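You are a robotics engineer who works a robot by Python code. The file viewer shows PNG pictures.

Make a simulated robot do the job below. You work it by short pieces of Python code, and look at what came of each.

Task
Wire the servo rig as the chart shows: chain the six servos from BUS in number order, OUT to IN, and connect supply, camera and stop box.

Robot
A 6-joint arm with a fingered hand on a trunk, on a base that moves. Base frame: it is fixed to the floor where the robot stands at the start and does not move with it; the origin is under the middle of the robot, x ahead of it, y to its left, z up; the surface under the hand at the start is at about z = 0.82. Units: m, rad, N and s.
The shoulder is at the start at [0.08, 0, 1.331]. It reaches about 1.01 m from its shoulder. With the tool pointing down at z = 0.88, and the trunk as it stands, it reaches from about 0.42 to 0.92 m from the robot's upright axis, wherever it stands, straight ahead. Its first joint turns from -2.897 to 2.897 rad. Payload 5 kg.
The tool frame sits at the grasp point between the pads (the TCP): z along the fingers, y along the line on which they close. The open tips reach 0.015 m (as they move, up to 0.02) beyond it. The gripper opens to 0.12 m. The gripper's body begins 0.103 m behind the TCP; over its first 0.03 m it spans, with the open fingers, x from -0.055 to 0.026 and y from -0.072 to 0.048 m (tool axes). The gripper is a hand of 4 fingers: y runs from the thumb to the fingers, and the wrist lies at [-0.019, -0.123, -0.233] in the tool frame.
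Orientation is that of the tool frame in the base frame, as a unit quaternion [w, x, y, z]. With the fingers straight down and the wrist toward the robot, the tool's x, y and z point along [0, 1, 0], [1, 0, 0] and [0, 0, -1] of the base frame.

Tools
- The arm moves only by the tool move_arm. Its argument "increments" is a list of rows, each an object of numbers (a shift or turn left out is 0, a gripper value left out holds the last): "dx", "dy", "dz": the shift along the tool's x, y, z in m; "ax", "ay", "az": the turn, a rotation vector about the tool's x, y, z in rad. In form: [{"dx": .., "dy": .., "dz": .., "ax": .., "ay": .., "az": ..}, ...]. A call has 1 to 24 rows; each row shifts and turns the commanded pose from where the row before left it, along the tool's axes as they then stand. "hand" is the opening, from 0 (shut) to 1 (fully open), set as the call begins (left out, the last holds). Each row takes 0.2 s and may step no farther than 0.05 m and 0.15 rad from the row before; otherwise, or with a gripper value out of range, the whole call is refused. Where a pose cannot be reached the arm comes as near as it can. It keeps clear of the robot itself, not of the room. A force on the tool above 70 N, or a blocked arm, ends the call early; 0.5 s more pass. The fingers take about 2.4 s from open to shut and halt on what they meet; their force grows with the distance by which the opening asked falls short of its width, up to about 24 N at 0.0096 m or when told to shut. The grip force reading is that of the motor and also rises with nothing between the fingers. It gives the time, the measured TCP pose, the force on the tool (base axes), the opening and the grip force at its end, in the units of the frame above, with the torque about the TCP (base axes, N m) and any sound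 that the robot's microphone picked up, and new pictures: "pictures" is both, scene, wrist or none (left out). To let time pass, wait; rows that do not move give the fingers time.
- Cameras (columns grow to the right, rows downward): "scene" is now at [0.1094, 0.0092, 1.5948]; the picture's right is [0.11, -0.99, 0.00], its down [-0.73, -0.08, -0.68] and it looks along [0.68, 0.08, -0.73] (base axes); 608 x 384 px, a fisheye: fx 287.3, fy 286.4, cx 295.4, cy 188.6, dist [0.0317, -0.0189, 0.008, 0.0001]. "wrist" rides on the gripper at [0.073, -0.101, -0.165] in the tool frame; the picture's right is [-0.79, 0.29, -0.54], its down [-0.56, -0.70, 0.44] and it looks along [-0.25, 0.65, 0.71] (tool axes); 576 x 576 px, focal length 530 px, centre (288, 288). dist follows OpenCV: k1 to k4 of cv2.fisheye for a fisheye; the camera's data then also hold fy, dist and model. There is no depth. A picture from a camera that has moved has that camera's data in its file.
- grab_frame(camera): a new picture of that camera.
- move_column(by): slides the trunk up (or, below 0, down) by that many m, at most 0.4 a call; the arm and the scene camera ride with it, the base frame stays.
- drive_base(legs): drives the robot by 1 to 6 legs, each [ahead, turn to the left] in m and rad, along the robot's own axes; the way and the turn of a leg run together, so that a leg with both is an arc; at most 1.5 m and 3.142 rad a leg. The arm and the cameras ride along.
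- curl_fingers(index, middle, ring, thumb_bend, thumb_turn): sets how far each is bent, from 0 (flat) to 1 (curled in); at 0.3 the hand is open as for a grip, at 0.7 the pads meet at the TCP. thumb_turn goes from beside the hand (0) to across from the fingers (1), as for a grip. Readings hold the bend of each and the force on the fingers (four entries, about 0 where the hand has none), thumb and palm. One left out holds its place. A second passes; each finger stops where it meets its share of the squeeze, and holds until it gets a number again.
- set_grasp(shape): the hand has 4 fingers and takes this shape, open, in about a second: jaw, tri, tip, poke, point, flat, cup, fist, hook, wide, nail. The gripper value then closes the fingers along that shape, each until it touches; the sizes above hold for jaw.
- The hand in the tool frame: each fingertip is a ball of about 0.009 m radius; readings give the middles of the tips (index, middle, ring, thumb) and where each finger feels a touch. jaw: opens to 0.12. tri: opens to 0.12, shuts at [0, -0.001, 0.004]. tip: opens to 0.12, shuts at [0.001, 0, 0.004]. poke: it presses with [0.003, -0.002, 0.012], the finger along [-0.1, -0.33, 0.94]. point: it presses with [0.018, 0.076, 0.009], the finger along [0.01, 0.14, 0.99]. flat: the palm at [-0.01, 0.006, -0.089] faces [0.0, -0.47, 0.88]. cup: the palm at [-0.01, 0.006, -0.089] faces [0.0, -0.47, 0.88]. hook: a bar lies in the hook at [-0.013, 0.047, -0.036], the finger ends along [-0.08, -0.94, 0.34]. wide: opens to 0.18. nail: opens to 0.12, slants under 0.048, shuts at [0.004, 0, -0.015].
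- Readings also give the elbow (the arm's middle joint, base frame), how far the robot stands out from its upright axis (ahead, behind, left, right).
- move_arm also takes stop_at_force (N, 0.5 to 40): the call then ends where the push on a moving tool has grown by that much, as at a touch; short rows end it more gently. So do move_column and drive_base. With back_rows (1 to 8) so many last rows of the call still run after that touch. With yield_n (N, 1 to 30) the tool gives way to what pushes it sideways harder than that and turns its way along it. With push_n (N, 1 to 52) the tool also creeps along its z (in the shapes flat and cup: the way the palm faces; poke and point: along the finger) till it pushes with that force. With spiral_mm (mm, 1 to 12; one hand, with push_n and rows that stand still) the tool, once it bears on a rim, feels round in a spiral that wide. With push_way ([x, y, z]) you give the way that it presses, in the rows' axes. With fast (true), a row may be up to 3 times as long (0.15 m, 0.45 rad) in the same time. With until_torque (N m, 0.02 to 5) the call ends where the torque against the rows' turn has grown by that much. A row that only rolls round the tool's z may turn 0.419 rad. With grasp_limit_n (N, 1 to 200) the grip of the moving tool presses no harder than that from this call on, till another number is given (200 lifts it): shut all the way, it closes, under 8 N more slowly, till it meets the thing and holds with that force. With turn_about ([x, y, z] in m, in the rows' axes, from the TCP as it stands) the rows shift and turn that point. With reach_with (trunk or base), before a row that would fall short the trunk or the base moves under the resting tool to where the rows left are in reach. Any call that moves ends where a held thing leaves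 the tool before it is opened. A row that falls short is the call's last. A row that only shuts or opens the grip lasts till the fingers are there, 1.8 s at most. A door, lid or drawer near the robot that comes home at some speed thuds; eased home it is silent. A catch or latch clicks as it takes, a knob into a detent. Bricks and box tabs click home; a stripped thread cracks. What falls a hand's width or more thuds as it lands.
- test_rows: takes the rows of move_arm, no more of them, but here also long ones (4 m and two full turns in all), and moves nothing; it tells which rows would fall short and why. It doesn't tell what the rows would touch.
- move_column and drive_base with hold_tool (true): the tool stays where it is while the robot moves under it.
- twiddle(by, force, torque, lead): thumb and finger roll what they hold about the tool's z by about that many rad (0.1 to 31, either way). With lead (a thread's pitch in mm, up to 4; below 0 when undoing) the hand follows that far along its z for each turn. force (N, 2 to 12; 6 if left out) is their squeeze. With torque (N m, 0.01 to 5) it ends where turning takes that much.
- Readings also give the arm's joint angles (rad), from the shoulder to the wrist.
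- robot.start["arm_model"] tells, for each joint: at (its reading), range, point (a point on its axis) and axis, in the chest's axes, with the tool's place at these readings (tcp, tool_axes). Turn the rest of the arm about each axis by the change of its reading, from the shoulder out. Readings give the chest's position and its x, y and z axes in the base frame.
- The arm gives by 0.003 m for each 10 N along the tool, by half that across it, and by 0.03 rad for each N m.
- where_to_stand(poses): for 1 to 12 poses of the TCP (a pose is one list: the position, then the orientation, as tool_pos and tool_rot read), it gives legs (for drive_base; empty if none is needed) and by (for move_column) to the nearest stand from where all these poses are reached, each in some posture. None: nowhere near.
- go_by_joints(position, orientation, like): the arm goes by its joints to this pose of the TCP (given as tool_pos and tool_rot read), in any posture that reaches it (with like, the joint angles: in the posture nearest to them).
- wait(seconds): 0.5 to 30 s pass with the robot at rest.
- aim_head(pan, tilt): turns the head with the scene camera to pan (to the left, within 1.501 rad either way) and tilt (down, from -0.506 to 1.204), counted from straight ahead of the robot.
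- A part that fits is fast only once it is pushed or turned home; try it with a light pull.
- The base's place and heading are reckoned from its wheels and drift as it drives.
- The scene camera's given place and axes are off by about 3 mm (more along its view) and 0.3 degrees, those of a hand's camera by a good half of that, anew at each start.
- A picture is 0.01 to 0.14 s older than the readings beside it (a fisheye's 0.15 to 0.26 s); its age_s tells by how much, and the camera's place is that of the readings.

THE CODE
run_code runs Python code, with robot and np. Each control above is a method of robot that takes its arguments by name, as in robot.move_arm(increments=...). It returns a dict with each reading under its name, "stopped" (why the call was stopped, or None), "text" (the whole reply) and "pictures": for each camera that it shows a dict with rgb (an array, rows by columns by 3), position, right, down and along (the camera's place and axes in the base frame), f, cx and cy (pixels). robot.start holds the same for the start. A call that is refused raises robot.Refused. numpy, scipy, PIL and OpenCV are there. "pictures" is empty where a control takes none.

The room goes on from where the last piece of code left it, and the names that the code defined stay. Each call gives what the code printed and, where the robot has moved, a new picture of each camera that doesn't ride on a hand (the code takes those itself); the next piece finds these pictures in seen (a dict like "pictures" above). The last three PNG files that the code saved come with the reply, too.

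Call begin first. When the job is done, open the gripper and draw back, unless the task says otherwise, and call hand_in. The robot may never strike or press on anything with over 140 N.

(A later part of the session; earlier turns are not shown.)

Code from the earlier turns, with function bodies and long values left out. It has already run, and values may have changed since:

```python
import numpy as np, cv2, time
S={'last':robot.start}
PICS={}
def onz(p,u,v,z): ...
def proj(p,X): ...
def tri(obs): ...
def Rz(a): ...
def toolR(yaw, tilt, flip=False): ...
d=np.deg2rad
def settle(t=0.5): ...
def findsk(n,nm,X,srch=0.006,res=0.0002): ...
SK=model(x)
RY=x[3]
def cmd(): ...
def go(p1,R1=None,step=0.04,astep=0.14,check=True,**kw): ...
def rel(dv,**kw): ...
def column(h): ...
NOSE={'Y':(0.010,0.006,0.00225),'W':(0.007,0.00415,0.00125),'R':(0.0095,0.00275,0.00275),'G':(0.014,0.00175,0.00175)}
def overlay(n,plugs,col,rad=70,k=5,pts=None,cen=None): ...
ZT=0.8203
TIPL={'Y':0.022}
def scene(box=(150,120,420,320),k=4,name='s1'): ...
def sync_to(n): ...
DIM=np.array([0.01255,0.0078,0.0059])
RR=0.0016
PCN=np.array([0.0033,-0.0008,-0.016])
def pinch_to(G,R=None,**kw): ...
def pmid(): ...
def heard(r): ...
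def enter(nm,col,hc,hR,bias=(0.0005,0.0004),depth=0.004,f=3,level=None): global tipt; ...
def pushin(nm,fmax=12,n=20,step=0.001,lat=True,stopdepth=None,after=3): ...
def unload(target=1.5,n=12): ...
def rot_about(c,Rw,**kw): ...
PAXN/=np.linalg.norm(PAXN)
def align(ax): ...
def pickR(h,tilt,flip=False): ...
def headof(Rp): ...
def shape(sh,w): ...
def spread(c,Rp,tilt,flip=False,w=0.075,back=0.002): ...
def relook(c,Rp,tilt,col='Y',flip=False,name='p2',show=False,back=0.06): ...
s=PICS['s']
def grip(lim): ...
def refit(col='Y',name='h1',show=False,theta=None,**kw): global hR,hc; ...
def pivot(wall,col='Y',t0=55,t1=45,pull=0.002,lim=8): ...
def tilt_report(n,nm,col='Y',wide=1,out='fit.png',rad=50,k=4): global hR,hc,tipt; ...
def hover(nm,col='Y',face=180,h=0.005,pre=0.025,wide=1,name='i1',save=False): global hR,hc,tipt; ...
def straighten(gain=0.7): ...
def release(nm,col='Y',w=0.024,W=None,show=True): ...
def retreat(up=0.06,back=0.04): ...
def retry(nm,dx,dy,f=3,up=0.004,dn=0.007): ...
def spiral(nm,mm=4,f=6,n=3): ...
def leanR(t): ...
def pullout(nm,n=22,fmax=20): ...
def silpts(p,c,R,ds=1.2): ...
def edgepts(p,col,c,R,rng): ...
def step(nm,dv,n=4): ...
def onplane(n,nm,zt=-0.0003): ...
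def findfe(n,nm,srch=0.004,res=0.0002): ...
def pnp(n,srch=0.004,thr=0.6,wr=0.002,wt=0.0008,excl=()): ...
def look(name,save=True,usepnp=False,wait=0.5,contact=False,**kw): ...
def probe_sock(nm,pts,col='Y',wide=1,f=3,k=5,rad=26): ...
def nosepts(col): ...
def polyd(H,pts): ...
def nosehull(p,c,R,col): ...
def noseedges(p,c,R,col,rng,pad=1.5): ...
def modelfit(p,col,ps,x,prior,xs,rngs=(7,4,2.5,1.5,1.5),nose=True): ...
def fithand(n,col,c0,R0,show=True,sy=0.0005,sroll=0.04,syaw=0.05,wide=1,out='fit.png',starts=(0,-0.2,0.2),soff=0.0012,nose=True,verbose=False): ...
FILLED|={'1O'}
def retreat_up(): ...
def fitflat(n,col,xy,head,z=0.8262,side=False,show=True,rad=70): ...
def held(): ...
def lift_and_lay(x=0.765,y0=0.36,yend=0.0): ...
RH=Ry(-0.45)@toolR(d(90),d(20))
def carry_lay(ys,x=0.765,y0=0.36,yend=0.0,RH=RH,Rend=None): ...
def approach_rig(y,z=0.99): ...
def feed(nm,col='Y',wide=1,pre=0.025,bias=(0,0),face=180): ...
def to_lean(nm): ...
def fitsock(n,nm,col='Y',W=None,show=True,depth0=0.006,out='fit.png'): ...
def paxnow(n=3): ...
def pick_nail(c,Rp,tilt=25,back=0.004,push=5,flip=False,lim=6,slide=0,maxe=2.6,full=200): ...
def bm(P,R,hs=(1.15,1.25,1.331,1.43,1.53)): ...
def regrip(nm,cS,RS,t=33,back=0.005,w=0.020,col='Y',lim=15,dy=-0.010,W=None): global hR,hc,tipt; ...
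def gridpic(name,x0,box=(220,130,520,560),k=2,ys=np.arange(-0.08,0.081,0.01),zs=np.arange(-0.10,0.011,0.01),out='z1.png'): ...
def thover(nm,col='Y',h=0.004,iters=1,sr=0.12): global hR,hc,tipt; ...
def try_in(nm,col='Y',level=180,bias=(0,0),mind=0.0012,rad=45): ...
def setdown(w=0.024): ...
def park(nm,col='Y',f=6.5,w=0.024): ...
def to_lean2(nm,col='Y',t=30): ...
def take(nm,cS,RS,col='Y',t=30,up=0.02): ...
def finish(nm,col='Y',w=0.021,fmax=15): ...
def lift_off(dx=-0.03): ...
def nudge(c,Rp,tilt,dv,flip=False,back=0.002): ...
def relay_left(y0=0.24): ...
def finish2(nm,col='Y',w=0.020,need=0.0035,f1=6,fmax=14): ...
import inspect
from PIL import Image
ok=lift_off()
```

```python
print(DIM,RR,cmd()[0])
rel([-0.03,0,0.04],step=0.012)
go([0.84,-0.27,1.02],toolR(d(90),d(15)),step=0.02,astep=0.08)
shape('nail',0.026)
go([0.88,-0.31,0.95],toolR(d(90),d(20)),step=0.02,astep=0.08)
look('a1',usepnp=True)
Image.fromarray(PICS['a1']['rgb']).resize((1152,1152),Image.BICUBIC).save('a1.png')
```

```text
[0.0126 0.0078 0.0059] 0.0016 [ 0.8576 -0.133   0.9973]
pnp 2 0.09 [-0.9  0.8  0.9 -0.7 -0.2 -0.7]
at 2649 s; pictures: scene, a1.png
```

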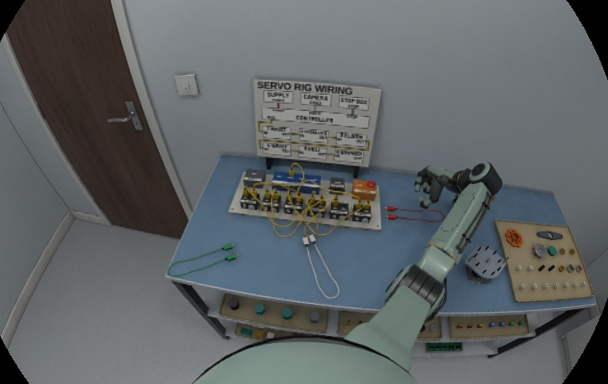

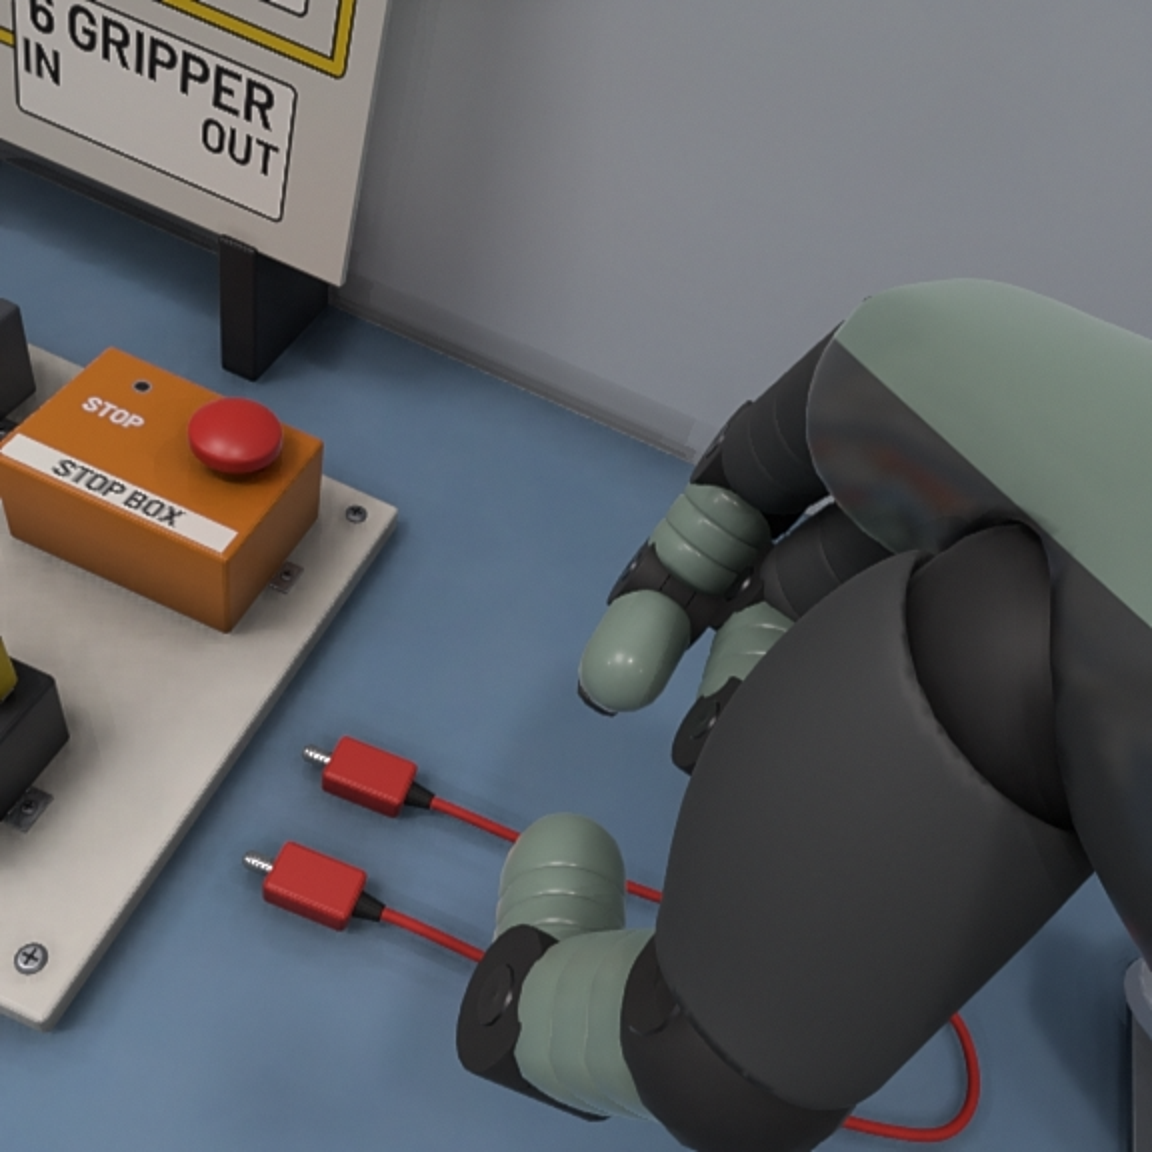

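```python
TIPL.update({'R':0.0221,'G':0.0266,'W':0.0196})
sync_to('a1')
p=PICS['a1']
c1=onz(p,315/2,882/2,0.8262);c2=onz(p,370/2,775/2,0.8262);print(c1,c2)
cR1,RR1,_=fitflat('a1','R',c1,d(88));import shutil;shutil.copy('fit.png','f1.png')
cR2,RR2,_=fitflat('a1','R',c2,d(88));shutil.copy('fit.png','f2.png')
for nm,uv,z in [('plate FR top',(48,1020),0.829),('plate FR bottom',(52,1031),ZT),('plate BR top',(397,507),0.829),('screwFR',(31,957),0.831),('SS',(142,386),0.8722),('servo4 BR top',(56,675),0.8662),('stop FR top',(226,558),0.8722),('button',(235,430),0.887)]:
    X=onz(p,uv[0]/2,uv[1]/2,z);print(nm,X,Rz(RY).T@(X-SK['4O']))
print(findsk('a1','SS',np.array([1.003,-0.139,0.8722])))
go([0.84,-0.25,0.96],toolR(d(100),d(5)),step=0.02,astep=0.08)
look('a2',usepnp=True)
Image.fromarray(PICS['a2']['rgb']).resize((1152,1152),Image.BICUBIC).save('a2.png')
```

```text
[ 0.8916 -0.2582  0.8262] [ 0.9292 -0.2584  0.8262]
flat [ 0.8905 -0.2585  0.8262] 90.0 inl 135 145
flat [ 0.9286 -0.2582  0.8262] 90.4 inl 116 126
plate FR top [ 0.8327 -0.2143  0.829 ] [-0.0554 -0.0547 -0.0372]
plate FR bottom [ 0.8324 -0.2143  0.8203] [-0.0557 -0.0547 -0.0459]
plate BR top [ 1.0329 -0.2223  0.829 ] [ 0.1449 -0.0533 -0.0372]
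screwFR [ 0.8441 -0.2023  0.831 ] [-0.0446 -0.0422 -0.0352]
SS [ 1.0031 -0.1403  0.8722] [0.1113 0.0272 0.006 ]
servo4 BR top [ 0.9016 -0.1763  0.8662] [ 0.0116 -0.0136  0.    ]
stop FR top [ 0.953  -0.1975  0.8722] [ 0.0639 -0.0322  0.006 ]
button [ 0.9877 -0.1816  0.887 ] [ 0.0978 -0.0148  0.0208]
(array([ 71.0968, 193.2118]), 0.3195051848888397, array([ 1.003 , -0.1405,  0.8722]))
at 2650 s; pictures: scene, fit.png, f2.png, a2.png
```

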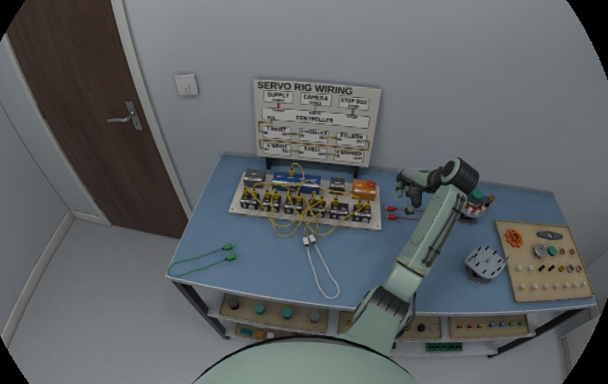

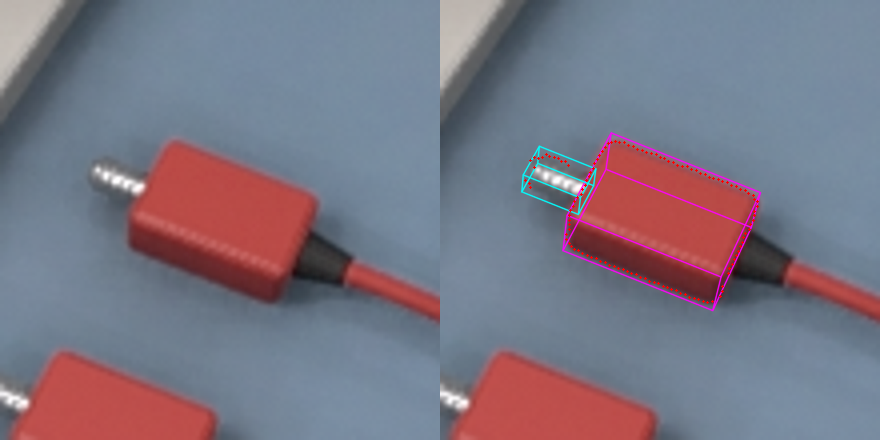

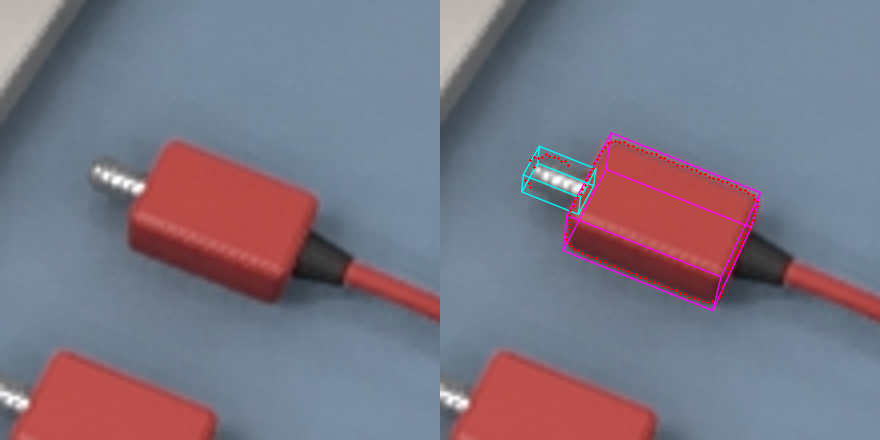

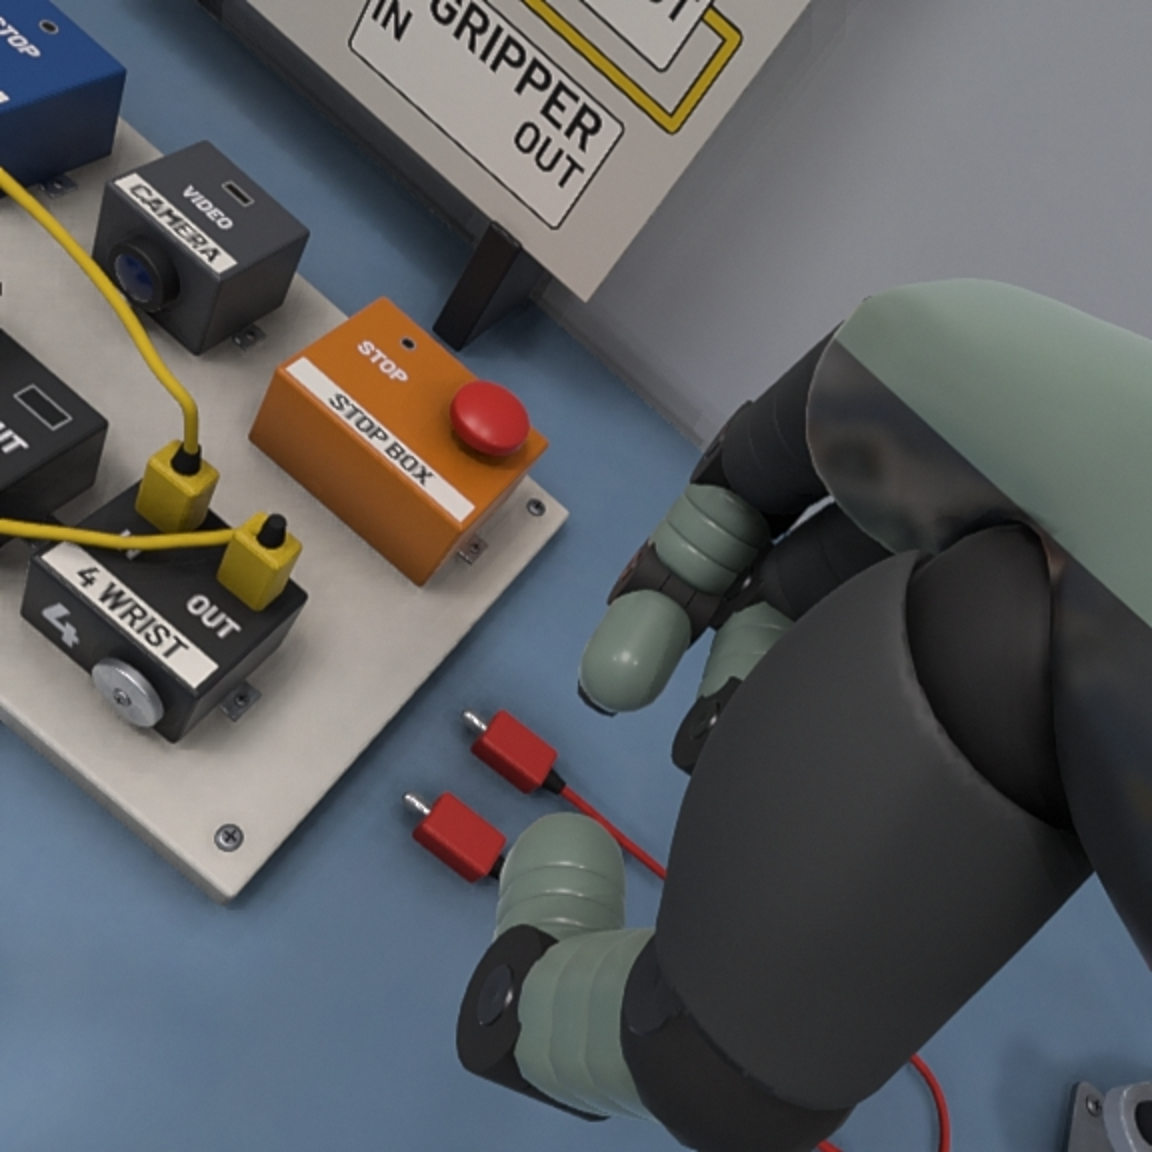

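```python
sync_to('a2')
# chart and geometry from two views
for nm,o in [('chart BR corner',[('a1',345/2,284/2),('a2',587/2,300/2)]),('chart yellow corner',[('a1',343/2,73/2),('a2',675/2,128/2)]),('plate FR screw',[('a1',31/2,957/2),('a2',229/2,836/2)]),('SS',[('a1',71,193),('a2',407/2,344/2)]),('foot top',[('a1',222/2,236/2),('a2',495/2,222/2)])]:
    print(nm,tri(o))
A=align(PAXN)
for nm in ['CP','SP']:
    for yaw in (-20,-45,-70):
        for t in (30,40,50):
            R=toolR(RY+d(yaw),d(t),True)@A;G=SK[nm]+[0,0,0.02]
            print(nm,yaw,t,bm(G-R@PCN,R))
for G in [(0.85,-0.27,1.30),(0.80,-0.27,1.36),(0.70,-0.1,1.36),(0.68,0.1,1.36),(0.78,0.36,1.36),(0.80,0.36,1.28)]:
    for nm,R in [('RH',RH),('90,10',toolR(d(90),d(10))),('130,10',toolR(d(130),d(10)))]:
        print(G,nm,bm(np.array(G)-R@PCN,R,hs=(1.43,1.55)))
```

```text
chart BR corner (array([ 1.0807, -0.175 ,  0.8791]), [array([ 0., -0.]), array([-0.,  0.])])
chart yellow corner (array([ 1.0887, -0.1649,  0.9527]), [array([ 0. , -0.5]), array([-0.2,  0.4])])
plate FR screw (array([ 0.8437, -0.2028,  0.8328]), [array([ 0. , -0.2]), array([-0. ,  0.2])])
SS (array([ 1.0037, -0.1399,  0.8713]), [array([0. , 0.3]), array([ 0.1, -0.3])])
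foot top (array([ 1.0749, -0.1292,  0.8834]), [array([ 0. , -0.1]), array([-0. ,  0.1])])
CP -20 30 [ 0.6   0.79  0.97  0.74 -1.  ]
CP -20 40 [ 0.71  0.91  1.1   0.87 -1.  ]
CP -20 50 [ 0.84  1.06  1.23  0.92 -1.  ]
CP -45 30 [ 0.65  0.86  1.05  0.86 -1.  ]
CP -45 40 [ 0.74  0.95  1.15  0.89 -1.  ]
CP -45 50 [ 0.85  1.07  1.19  0.87 -1.  ]
CP -70 30 [ 0.6   0.79  0.97  0.68 -1.  ]
CP -70 40 [ 0.66  0.83  0.97  0.56 -1.  ]
CP -70 50 [ 0.72  0.88  0.88  0.18 -1.  ]
SP -20 30 [ 0.69  0.89  0.94  0.55 -1.  ]
SP -20 40 [ 0.79  1.    1.05  0.7  -1.  ]
SP -20 50 [ 0.91  1.14  1.11  0.76 -1.  ]
SP -45 30 [ 0.71  0.92  0.98  0.61 -1.  ]
SP -45 40 [ 0.79  1.    1.    0.62 -1.  ]
SP -45 50 [ 0.89  1.09  0.99  0.56 -1.  ]
SP -70 30 [ 0.65  0.83  0.74 -1.   -1.  ]
SP -70 40 [ 0.69  0.86  0.62 -1.   -1.  ]
SP -70 50 [ 0.74  0.77  0.39 -1.   -1.  ]
(0.85, -0.27, 1.3) RH [0.37 0.52]
(0.85, -0.27, 1.3) 90,10 [-1.    0.16]
(0.85, -0.27, 1.3) 130,10 [-1.    0.02]
(0.8, -0.27, 1.36) RH [0.23 0.37]
(0.8, -0.27, 1.36) 90,10 [-1 -1]
(0.8, -0.27, 1.36) 130,10 [-1 -1]
(0.7, -0.1, 1.36) RH [-1.   0.1]
(0.7, -0.1, 1.36) 90,10 [-1 -1]
(0.7, -0.1, 1.36) 130,10 [-1 -1]
(0.68, 0.1, 1.36) RH [-1 -1]
(0.68, 0.1, 1.36) 90,10 [-1 -1]
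(0.68, 0.1, 1.36) 130,10 [-1 -1]
(0.78, 0.36, 1.36) RH [0.23 0.43]
(0.78, 0.36, 1.36) 90,10 [-1 -1]
(0.78, 0.36, 1.36) 130,10 [-1.    0.04]
(0.8, 0.36, 1.28) RH [0.44 0.55]
(0.8, 0.36, 1.28) 90,10 [-1.    0.18]
(0.8, 0.36, 1.28) 130,10 [0.01 0.22]
at 2650 s; pictures: none, as the robot has not moved
```

```python
S['pc']=PCN.copy()
spread(cR1,RR1,20,w=0.088)
c,Rp=relook(cR1,RR1,22,col='R',show=True)
Image.fromarray(PICS['p2']['rgb']).resize((1152,1152),Image.BICUBIC).save('p2.png')
```

```text
spread [0.2, 0.0, 0.0, 0.0, 0.0, 0.0] [-0.6, 0.0, -0.1]
pnp: none
flat [ 0.892  -0.2573  0.8262] 89.9 inl 162 185
at 2669 s; pictures: scene, fit.png, p2.png
```

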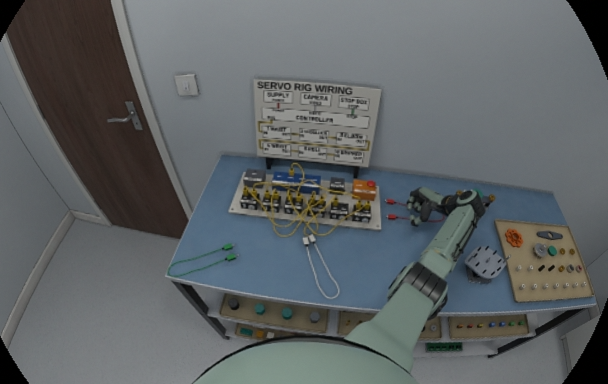

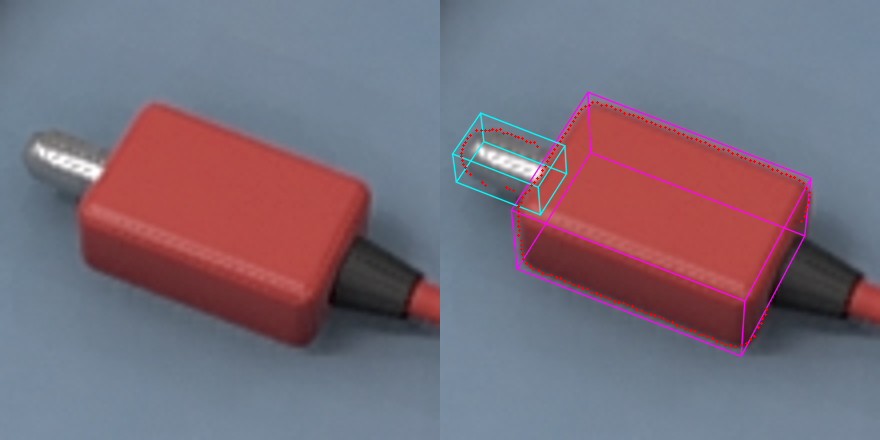

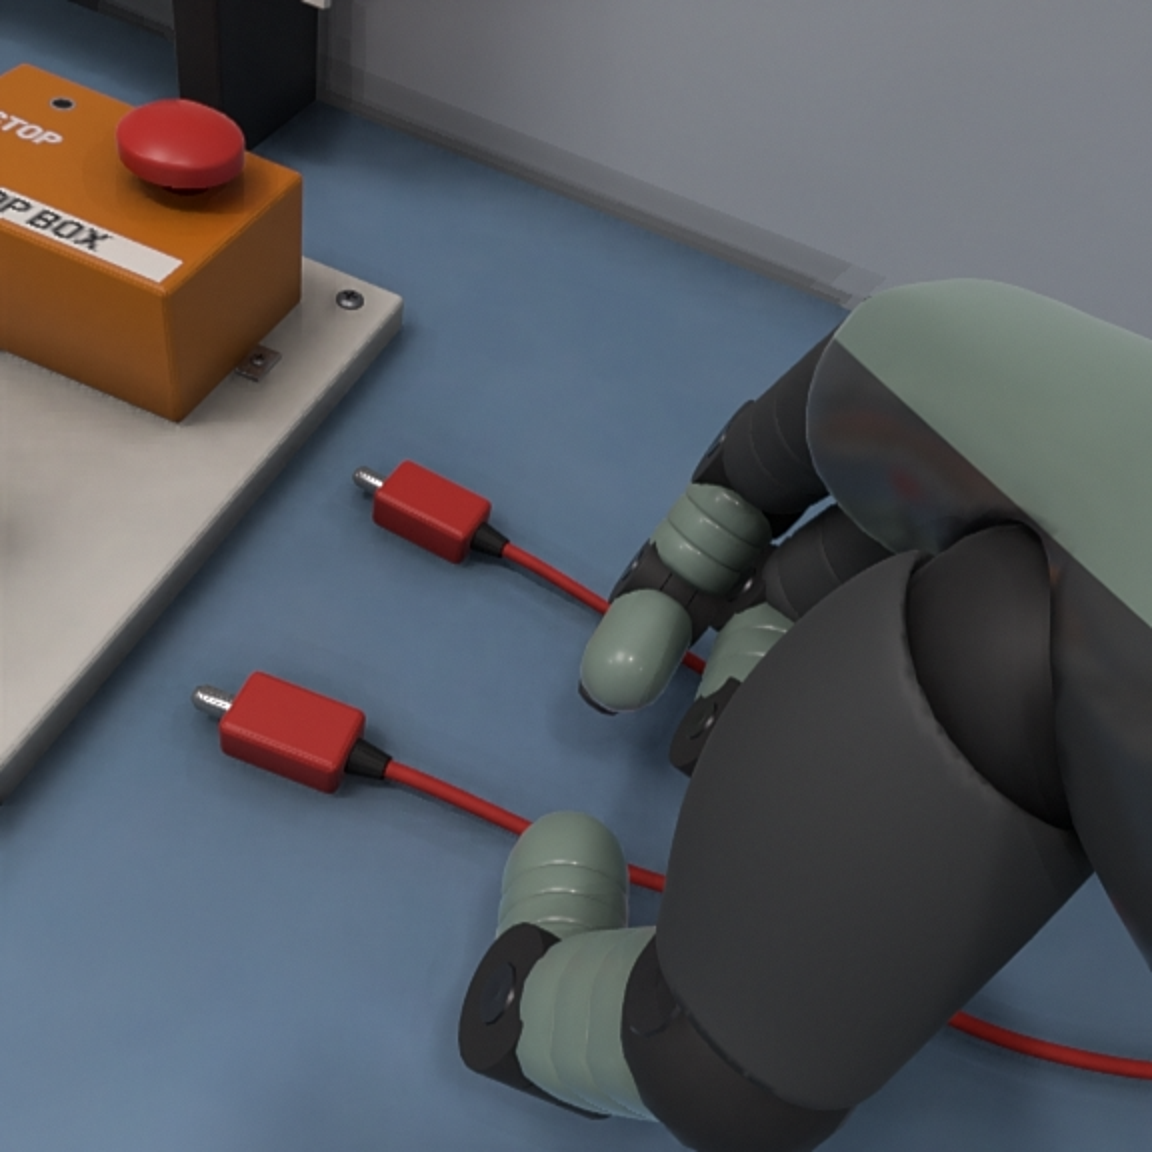

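```python
hc,hR=pick_nail(c,Rp,tilt=20,back=0.004);S['off']=0.0035
pinch_to([0.885,-0.265,0.88],step=0.01);held()
refit('R',show=True)
```

```text
t 2673.8 pos [0.894, -0.2594, 0.8145] F [0.7, -0.1, 1.7] M [0.02, 0.0, 0.0] w 0.0267 ff [0.0, 0.0, 0.0, 0.1, 1.3, 0.0] stopped stopped in row 12: the force on the tool changed by as much as was asked; the commanded pose now lies on the row's line, as far along as the tool got
touch at [ 1.  -0.4  0.5] [None, None, None, [-0.0026, -0.0215, -0.007]]
closed [ 0.1 -0.1 -0.2] 0.0113 [5.4, 0.0, 0.0, 0.0, 9.2, 0.1]
lifted 0.0096 [9.2, 0.0, 0.0, 0.0, 9.1, 0.1] [[0.0039, 0.0063, -0.0135], None, None, [0.0031, -0.0096, -0.0154]]
pnp 2 0.06 [-0.4  0.3  0.4 -0.6 -0.3 -0.7]
hand fit inl 120 / 188 theta 72.3 roll,yaw -0.002 -0.032 pinch in plug [-2.7  0.1  2.8]
at 2681 s; pictures: scene, fit.png
```

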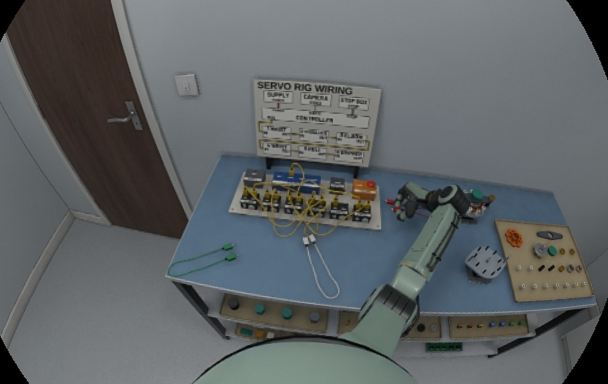

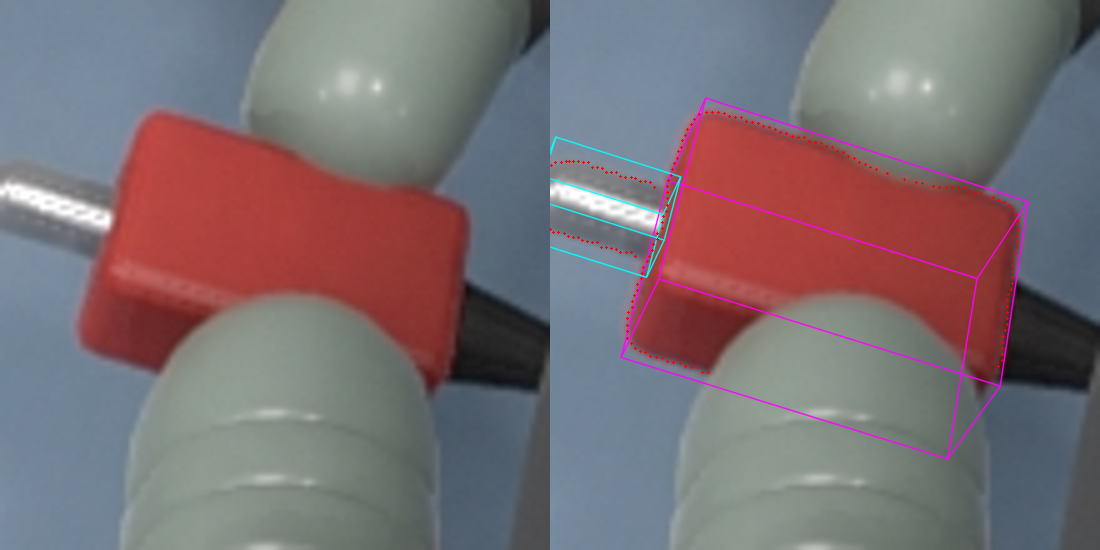

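```python
q=PICS['_h'];tip=hc+hR[:,0]*0.017;uv=proj(q,tip)[0]
im=overlay('_h',[(hc,hR)],'R',rad=30,k=9,cen=uv);w=im.shape[1]//2;right=im[:,w:].copy()
box=np.array([uv[0]-30,uv[1]-30]).astype(int)
H=(nosehull(q,hc,hR,'R')-box)*9;cv2.polylines(right,[np.round(H*16).astype(np.int32)],True,(0,255,0),1,cv2.LINE_AA,4)
Image.fromarray(np.hstack([im[:,:w],right])).save('n.png')
pinch_to([0.875,-0.29,0.98],step=0.012);held();column(1.55)
pinch_to([0.87,-0.30,1.12],toolR(d(90),d(12)),step=0.012,astep=0.05);held()
pinch_to([0.87,-0.31,1.25],RH,step=0.01,astep=0.05);held()
pinch_to([0.87,-0.31,1.33],RH,step=0.008,astep=0.05);settle(2);held()
```

```text
at 2698 s; pictures: scene, n.png
```

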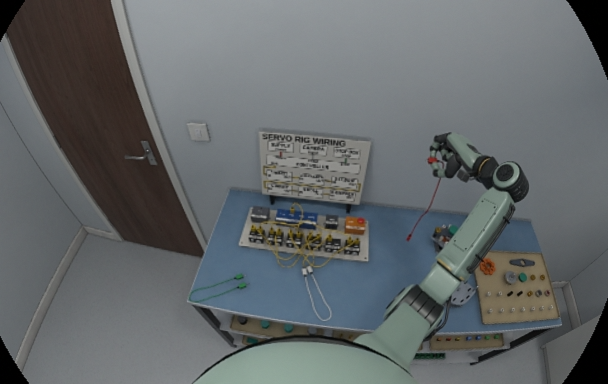

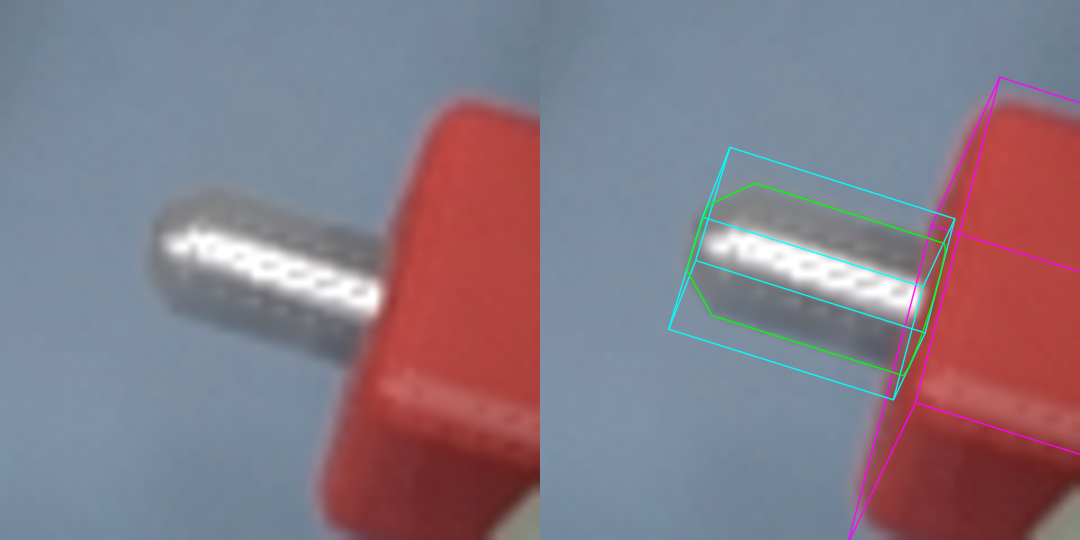

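```python
TIPL['R']=0.0225;NOSE['R']=(0.0099,0.00275,0.00275)
_np0=nosepts
def nosepts(col):
    if col in 'YW': return _np0(col)
    L,w,t=NOSE[col];x0=DIM[0];x1=TIPL[col]
    prof=[(x0,1)]+[(x1-w+w*np.sin(a),np.cos(a)) for a in np.deg2rad([0,25,50,75])]
    return np.array([[x,w*k*np.cos(u),w*k*np.sin(u)] for x,k in prof for u in np.linspace(0,6.283,17)[:-1]]+[[x1,0,0]])
scene((360,120,500,280),6)
s=PICS['s']
for z in (0.83,0.85,0.87,0.89): print(z,onz(s,408,240,z))
for G in [(0.80,-0.2,1.35),(0.78,0,1.35),(0.78,0.15,1.35),(0.78,0.3,1.35),(0.80,0.36,1.35)]:
    print(G,bm(np.array(G)-RH@PCN,RH,hs=(1.55,)))
```

```text
Traceback (most recent call last):
  File "code261", line 8, in <module>
    scene((360,120,500,280),6)
    ~~~~~^^^^^^^^^^^^^^^^^^^^^
  File "code26", line 4, in scene
    s_=snap('s','scene',save=False);im=Image.fromarray((255*(s_['rgb']/255.)**0.8).astype(np.uint8)).crop(box);im.resize((im.width*k,im.height*k),Image.LANCZOS).save(name+'.png')
TypeError: 'bool' object is not callable
at 2698 s; pictures: none, as the robot has not moved
```

```python
def scene(box=(150,120,420,320),k=4,name='s1'):
    s_=dict(robot.grab_frame(camera='scene')['pictures']['scene']);PICS['s']=s_
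    im=Image.fromarray((255*(s_['rgb']/255.)**0.8).astype(np.uint8)).crop(box);im.resize((im.width*k,im.height*k),Image.LANCZOS).save(name+'.png')
scene((360,120,500,280),6)
s=PICS['s']
for z in (0.83,0.85,0.87,0.89): print(z,onz(s,408,240,z))
for G in [(0.80,-0.2,1.35),(0.78,0,1.35),(0.78,0.15,1.35),(0.78,0.3,1.35),(0.80,0.36,1.35)]:
    print(G,bm(np.array(G)-RH@PCN,RH,hs=(1.55,)))
```

```text
0.83 [ 0.9483 -0.3959  0.83  ]
0.85 [ 0.9347 -0.3877  0.85  ]
0.87 [ 0.9211 -0.3795  0.87  ]
0.89 [ 0.9075 -0.3713  0.89  ]
(0.8, -0.2, 1.35) [0.38]
(0.78, 0, 1.35) [0.19]
(0.78, 0.15, 1.35) [0.16]
(0.78, 0.3, 1.35) [0.33]
(0.8, 0.36, 1.35) [0.49]
at 2698 s; pictures: s1.png
```

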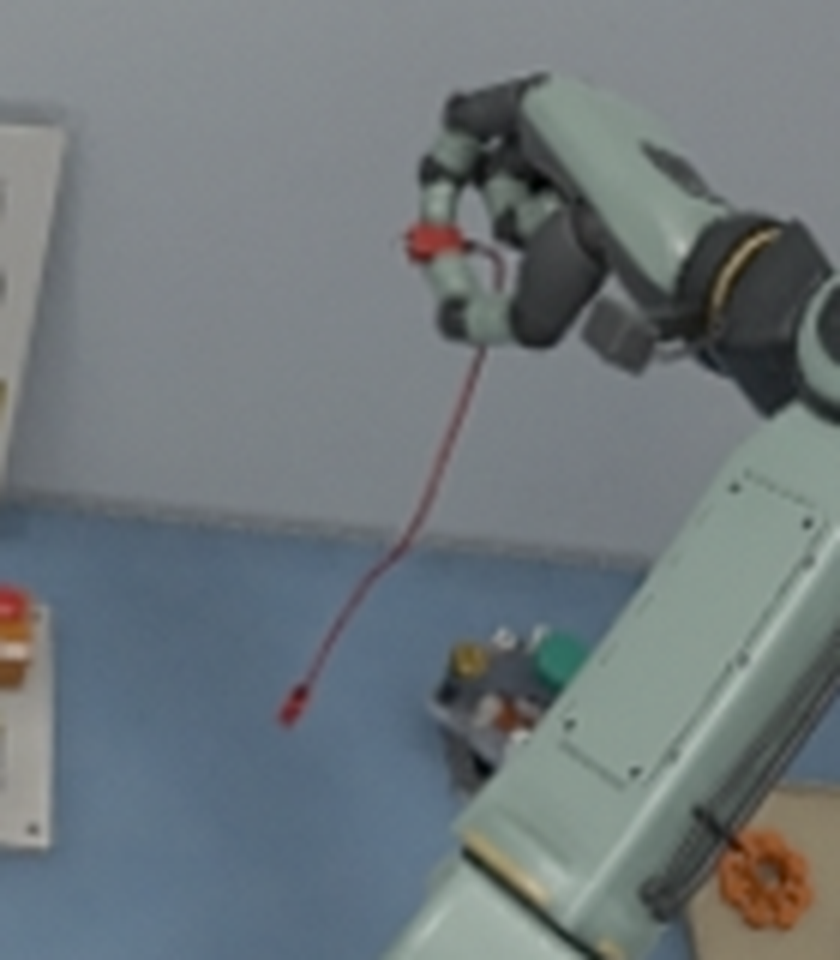

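```python
for G in [(0.80,-0.25,1.335),(0.77,-0.12,1.335),(0.77,0.1,1.335),(0.78,0.3,1.335),(0.82,0.38,1.335),(0.88,0.40,1.33)]:
    pinch_to(G,RH,step=0.01);held()
settle(3)
scene((170,100,330,300),5)
s=PICS['s']
```

```text
at 2722 s; pictures: scene, s1.png
```

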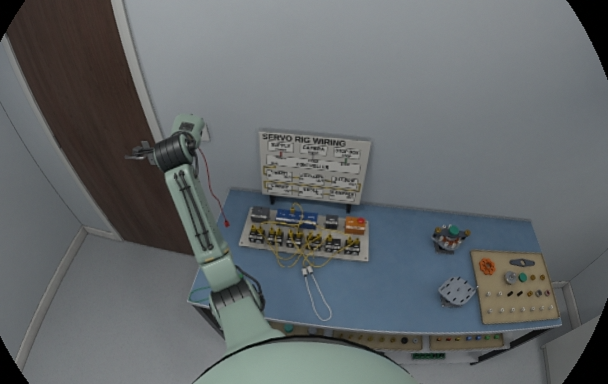

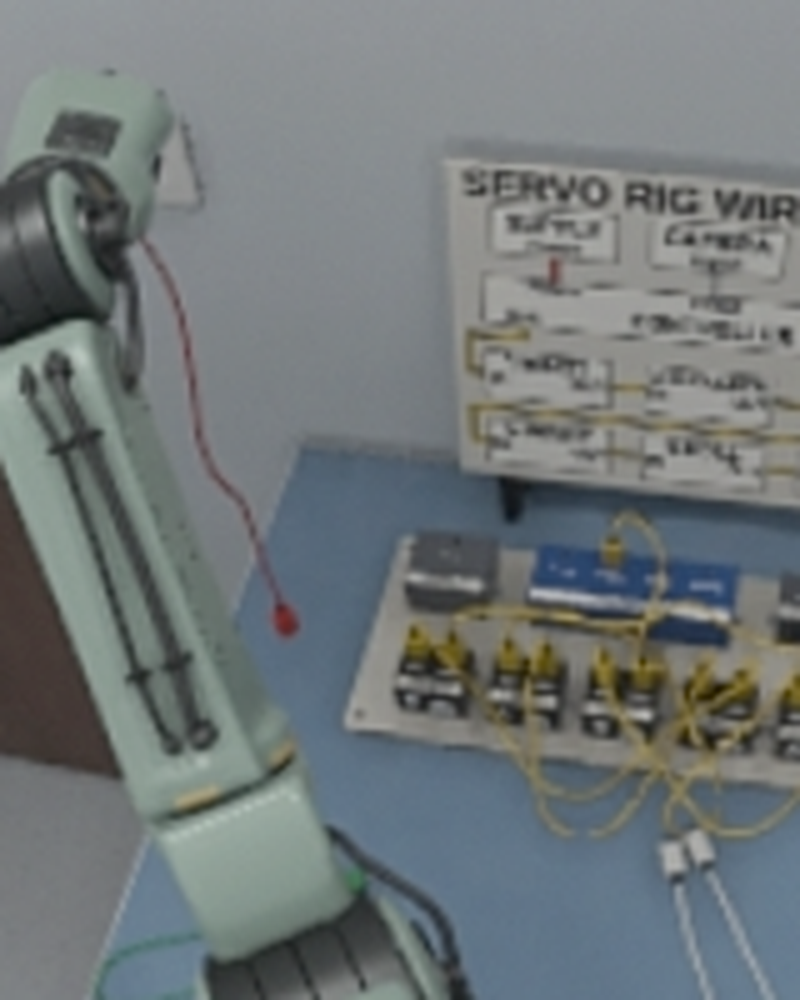

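```python
for z in (0.90,0.93,0.95,0.97): print(z,onz(s,170+286/5,100+620/5,z))
print('table edge',onz(s,170+300/5,100+443/5,ZT),onz(s,170+240/5,100+600/5,ZT),onz(s,170+145/5,100+850/5,ZT))
print('plate FL',onz(s,170+347/5,100+727/5,0.829),'BL',onz(s,170+402/5,100+538/5,0.829))
print('chart BL',onz(s,170+462/5,100+468/5,0.879))
pinch_to([0.885,0.405,1.25],toolR(d(100),d(15)),step=0.008,astep=0.03);held();settle(3)
scene((170,100,330,300),5);s=PICS['s']
```

```text
0.9 [0.9053 0.3498 0.9   ]
0.93 [0.8848 0.3386 0.93  ]
0.95 [0.8711 0.3311 0.95  ]
0.97 [0.8574 0.3236 0.97  ]
table edge [1.1665 0.4218 0.8203] [0.9756 0.4267 0.8203] [0.7243 0.4373 0.8203]
plate FL [0.8556 0.2988 0.829 ] BL [1.0556 0.295  0.829 ]
chart BL [1.1006 0.2444 0.879 ]
at 2729 s; pictures: scene, s1.png
```

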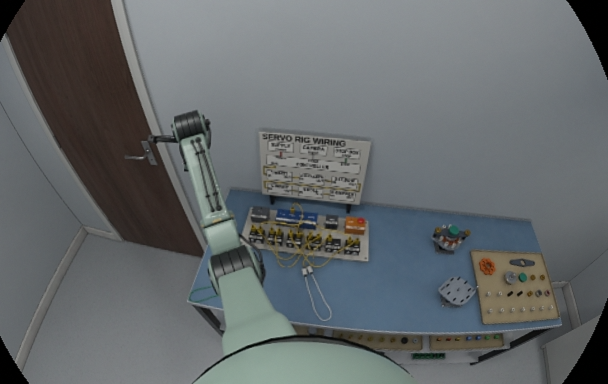

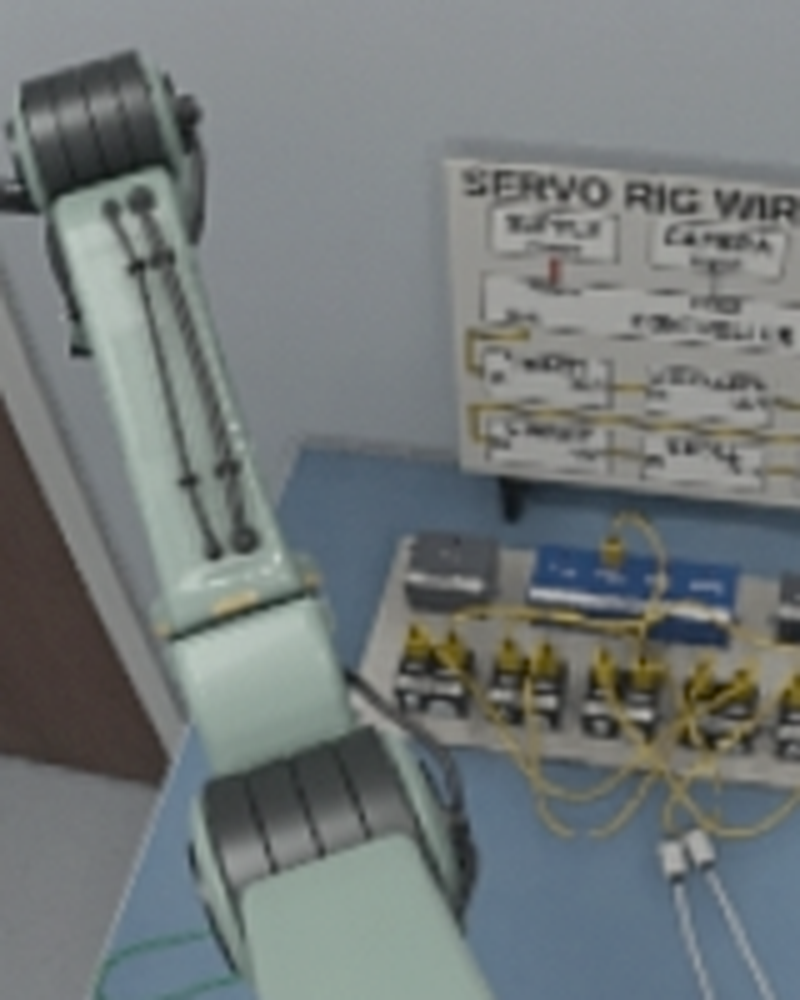

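```python
look('b1');print(proj(PICS['b1'],np.array([0.9,0.35,0.83])))
```

```text
[[209.6654 592.0516]]
at 2730 s; pictures: scene, b1.png
```

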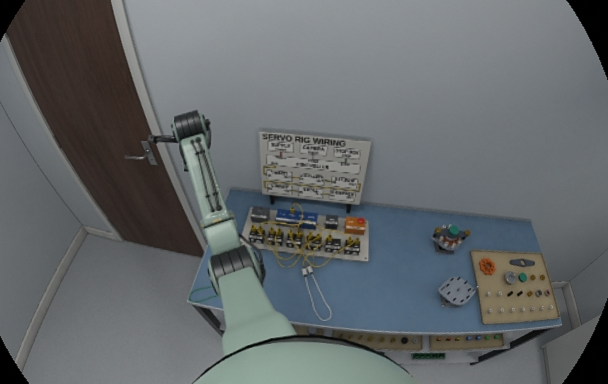

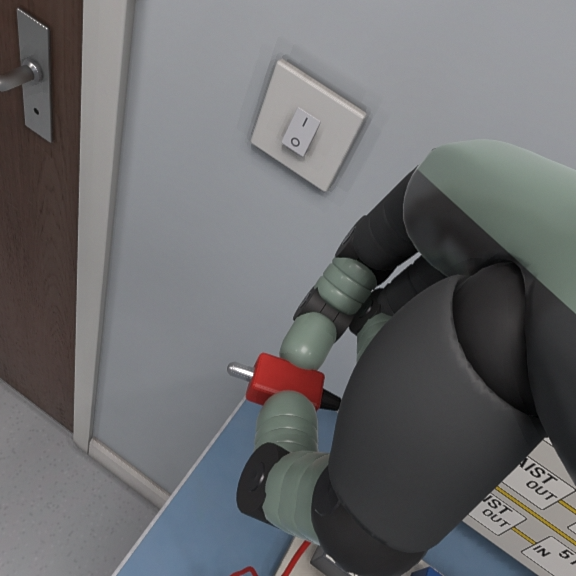

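```python
for G,R in [((0.89,0.37,1.225),toolR(d(100),d(12))),((0.90,0.32,1.195),toolR(d(100),d(8))),((0.915,0.27,1.15),toolR(d(100),d(0))),((0.93,0.24,1.10),toolR(d(100),d(-10)))]:
    pinch_to(G,R,step=0.008,astep=0.04);held()
settle(1);look('b2',usepnp=True)
scene((170,100,330,300),5)
```

```text
at 2740 s; pictures: scene, b2.png, s1.png
```

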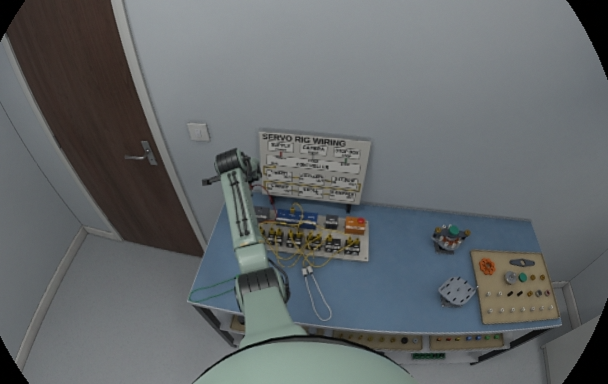

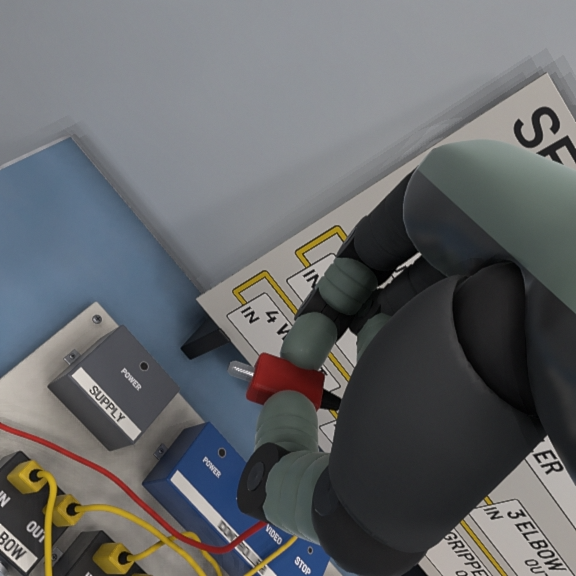

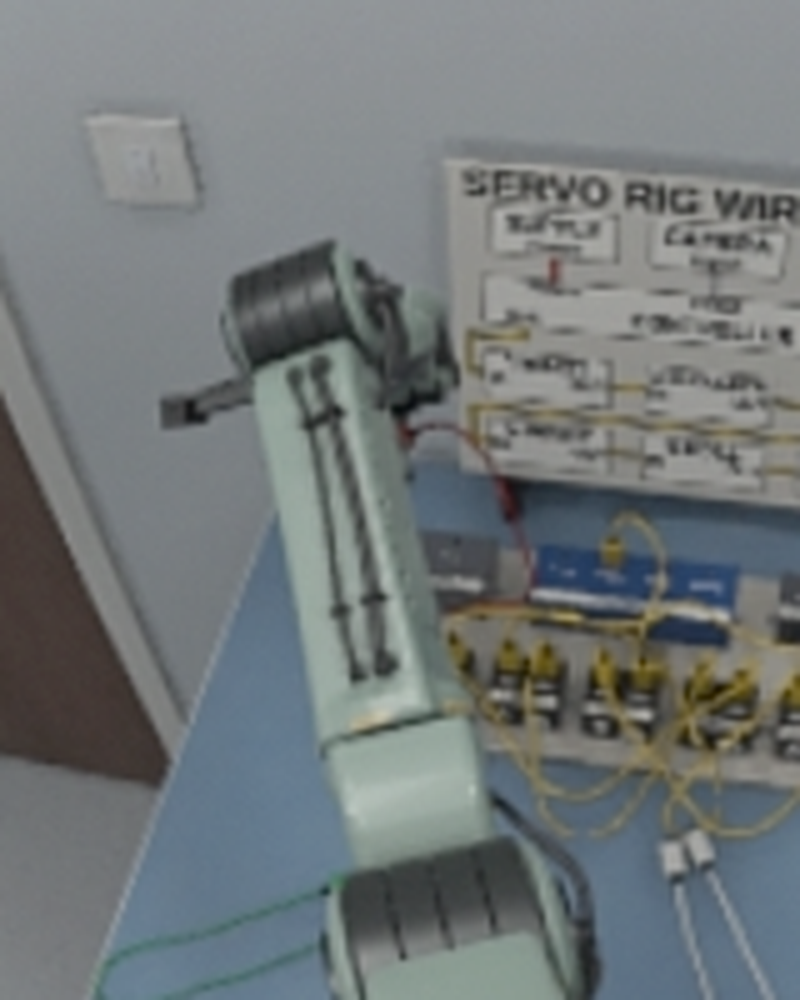

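```python
sync_to('b2')
pinch_to((0.93,0.25,1.06),toolR(d(135),d(-10)),step=0.008,astep=0.04);held()
column(1.331)
look('b3',usepnp=True)
Image.fromarray(PICS['b3']['rgb']).resize((1152,1152),Image.BICUBIC).save('b3.png')
p=PICS['b2']
for nm,uv in [('BL',(121,325)),('BR',(179,390)),('FR',(128,442)),('FL',(48,387)),('ctl BL',(207,422))]:
    X=onz(p,*uv,0.8722);print(nm,X,Rz(RY).T@(X-SK['SP']))
```

```text
BL [1.0312 0.272  0.8722] [0.0089 0.0351 0.    ]
BR [1.0278 0.2034 0.8722] [ 0.0088 -0.0335  0.    ]
FR [0.9697 0.21   0.8722] [-0.0496 -0.0296  0.    ]
FL [0.9594 0.2774 0.8722] [-0.063   0.0371  0.    ]
ctl BL [1.0258 0.1682 0.8722] [ 0.0083 -0.0688  0.    ]
at 2748 s; pictures: scene, b3.png
```

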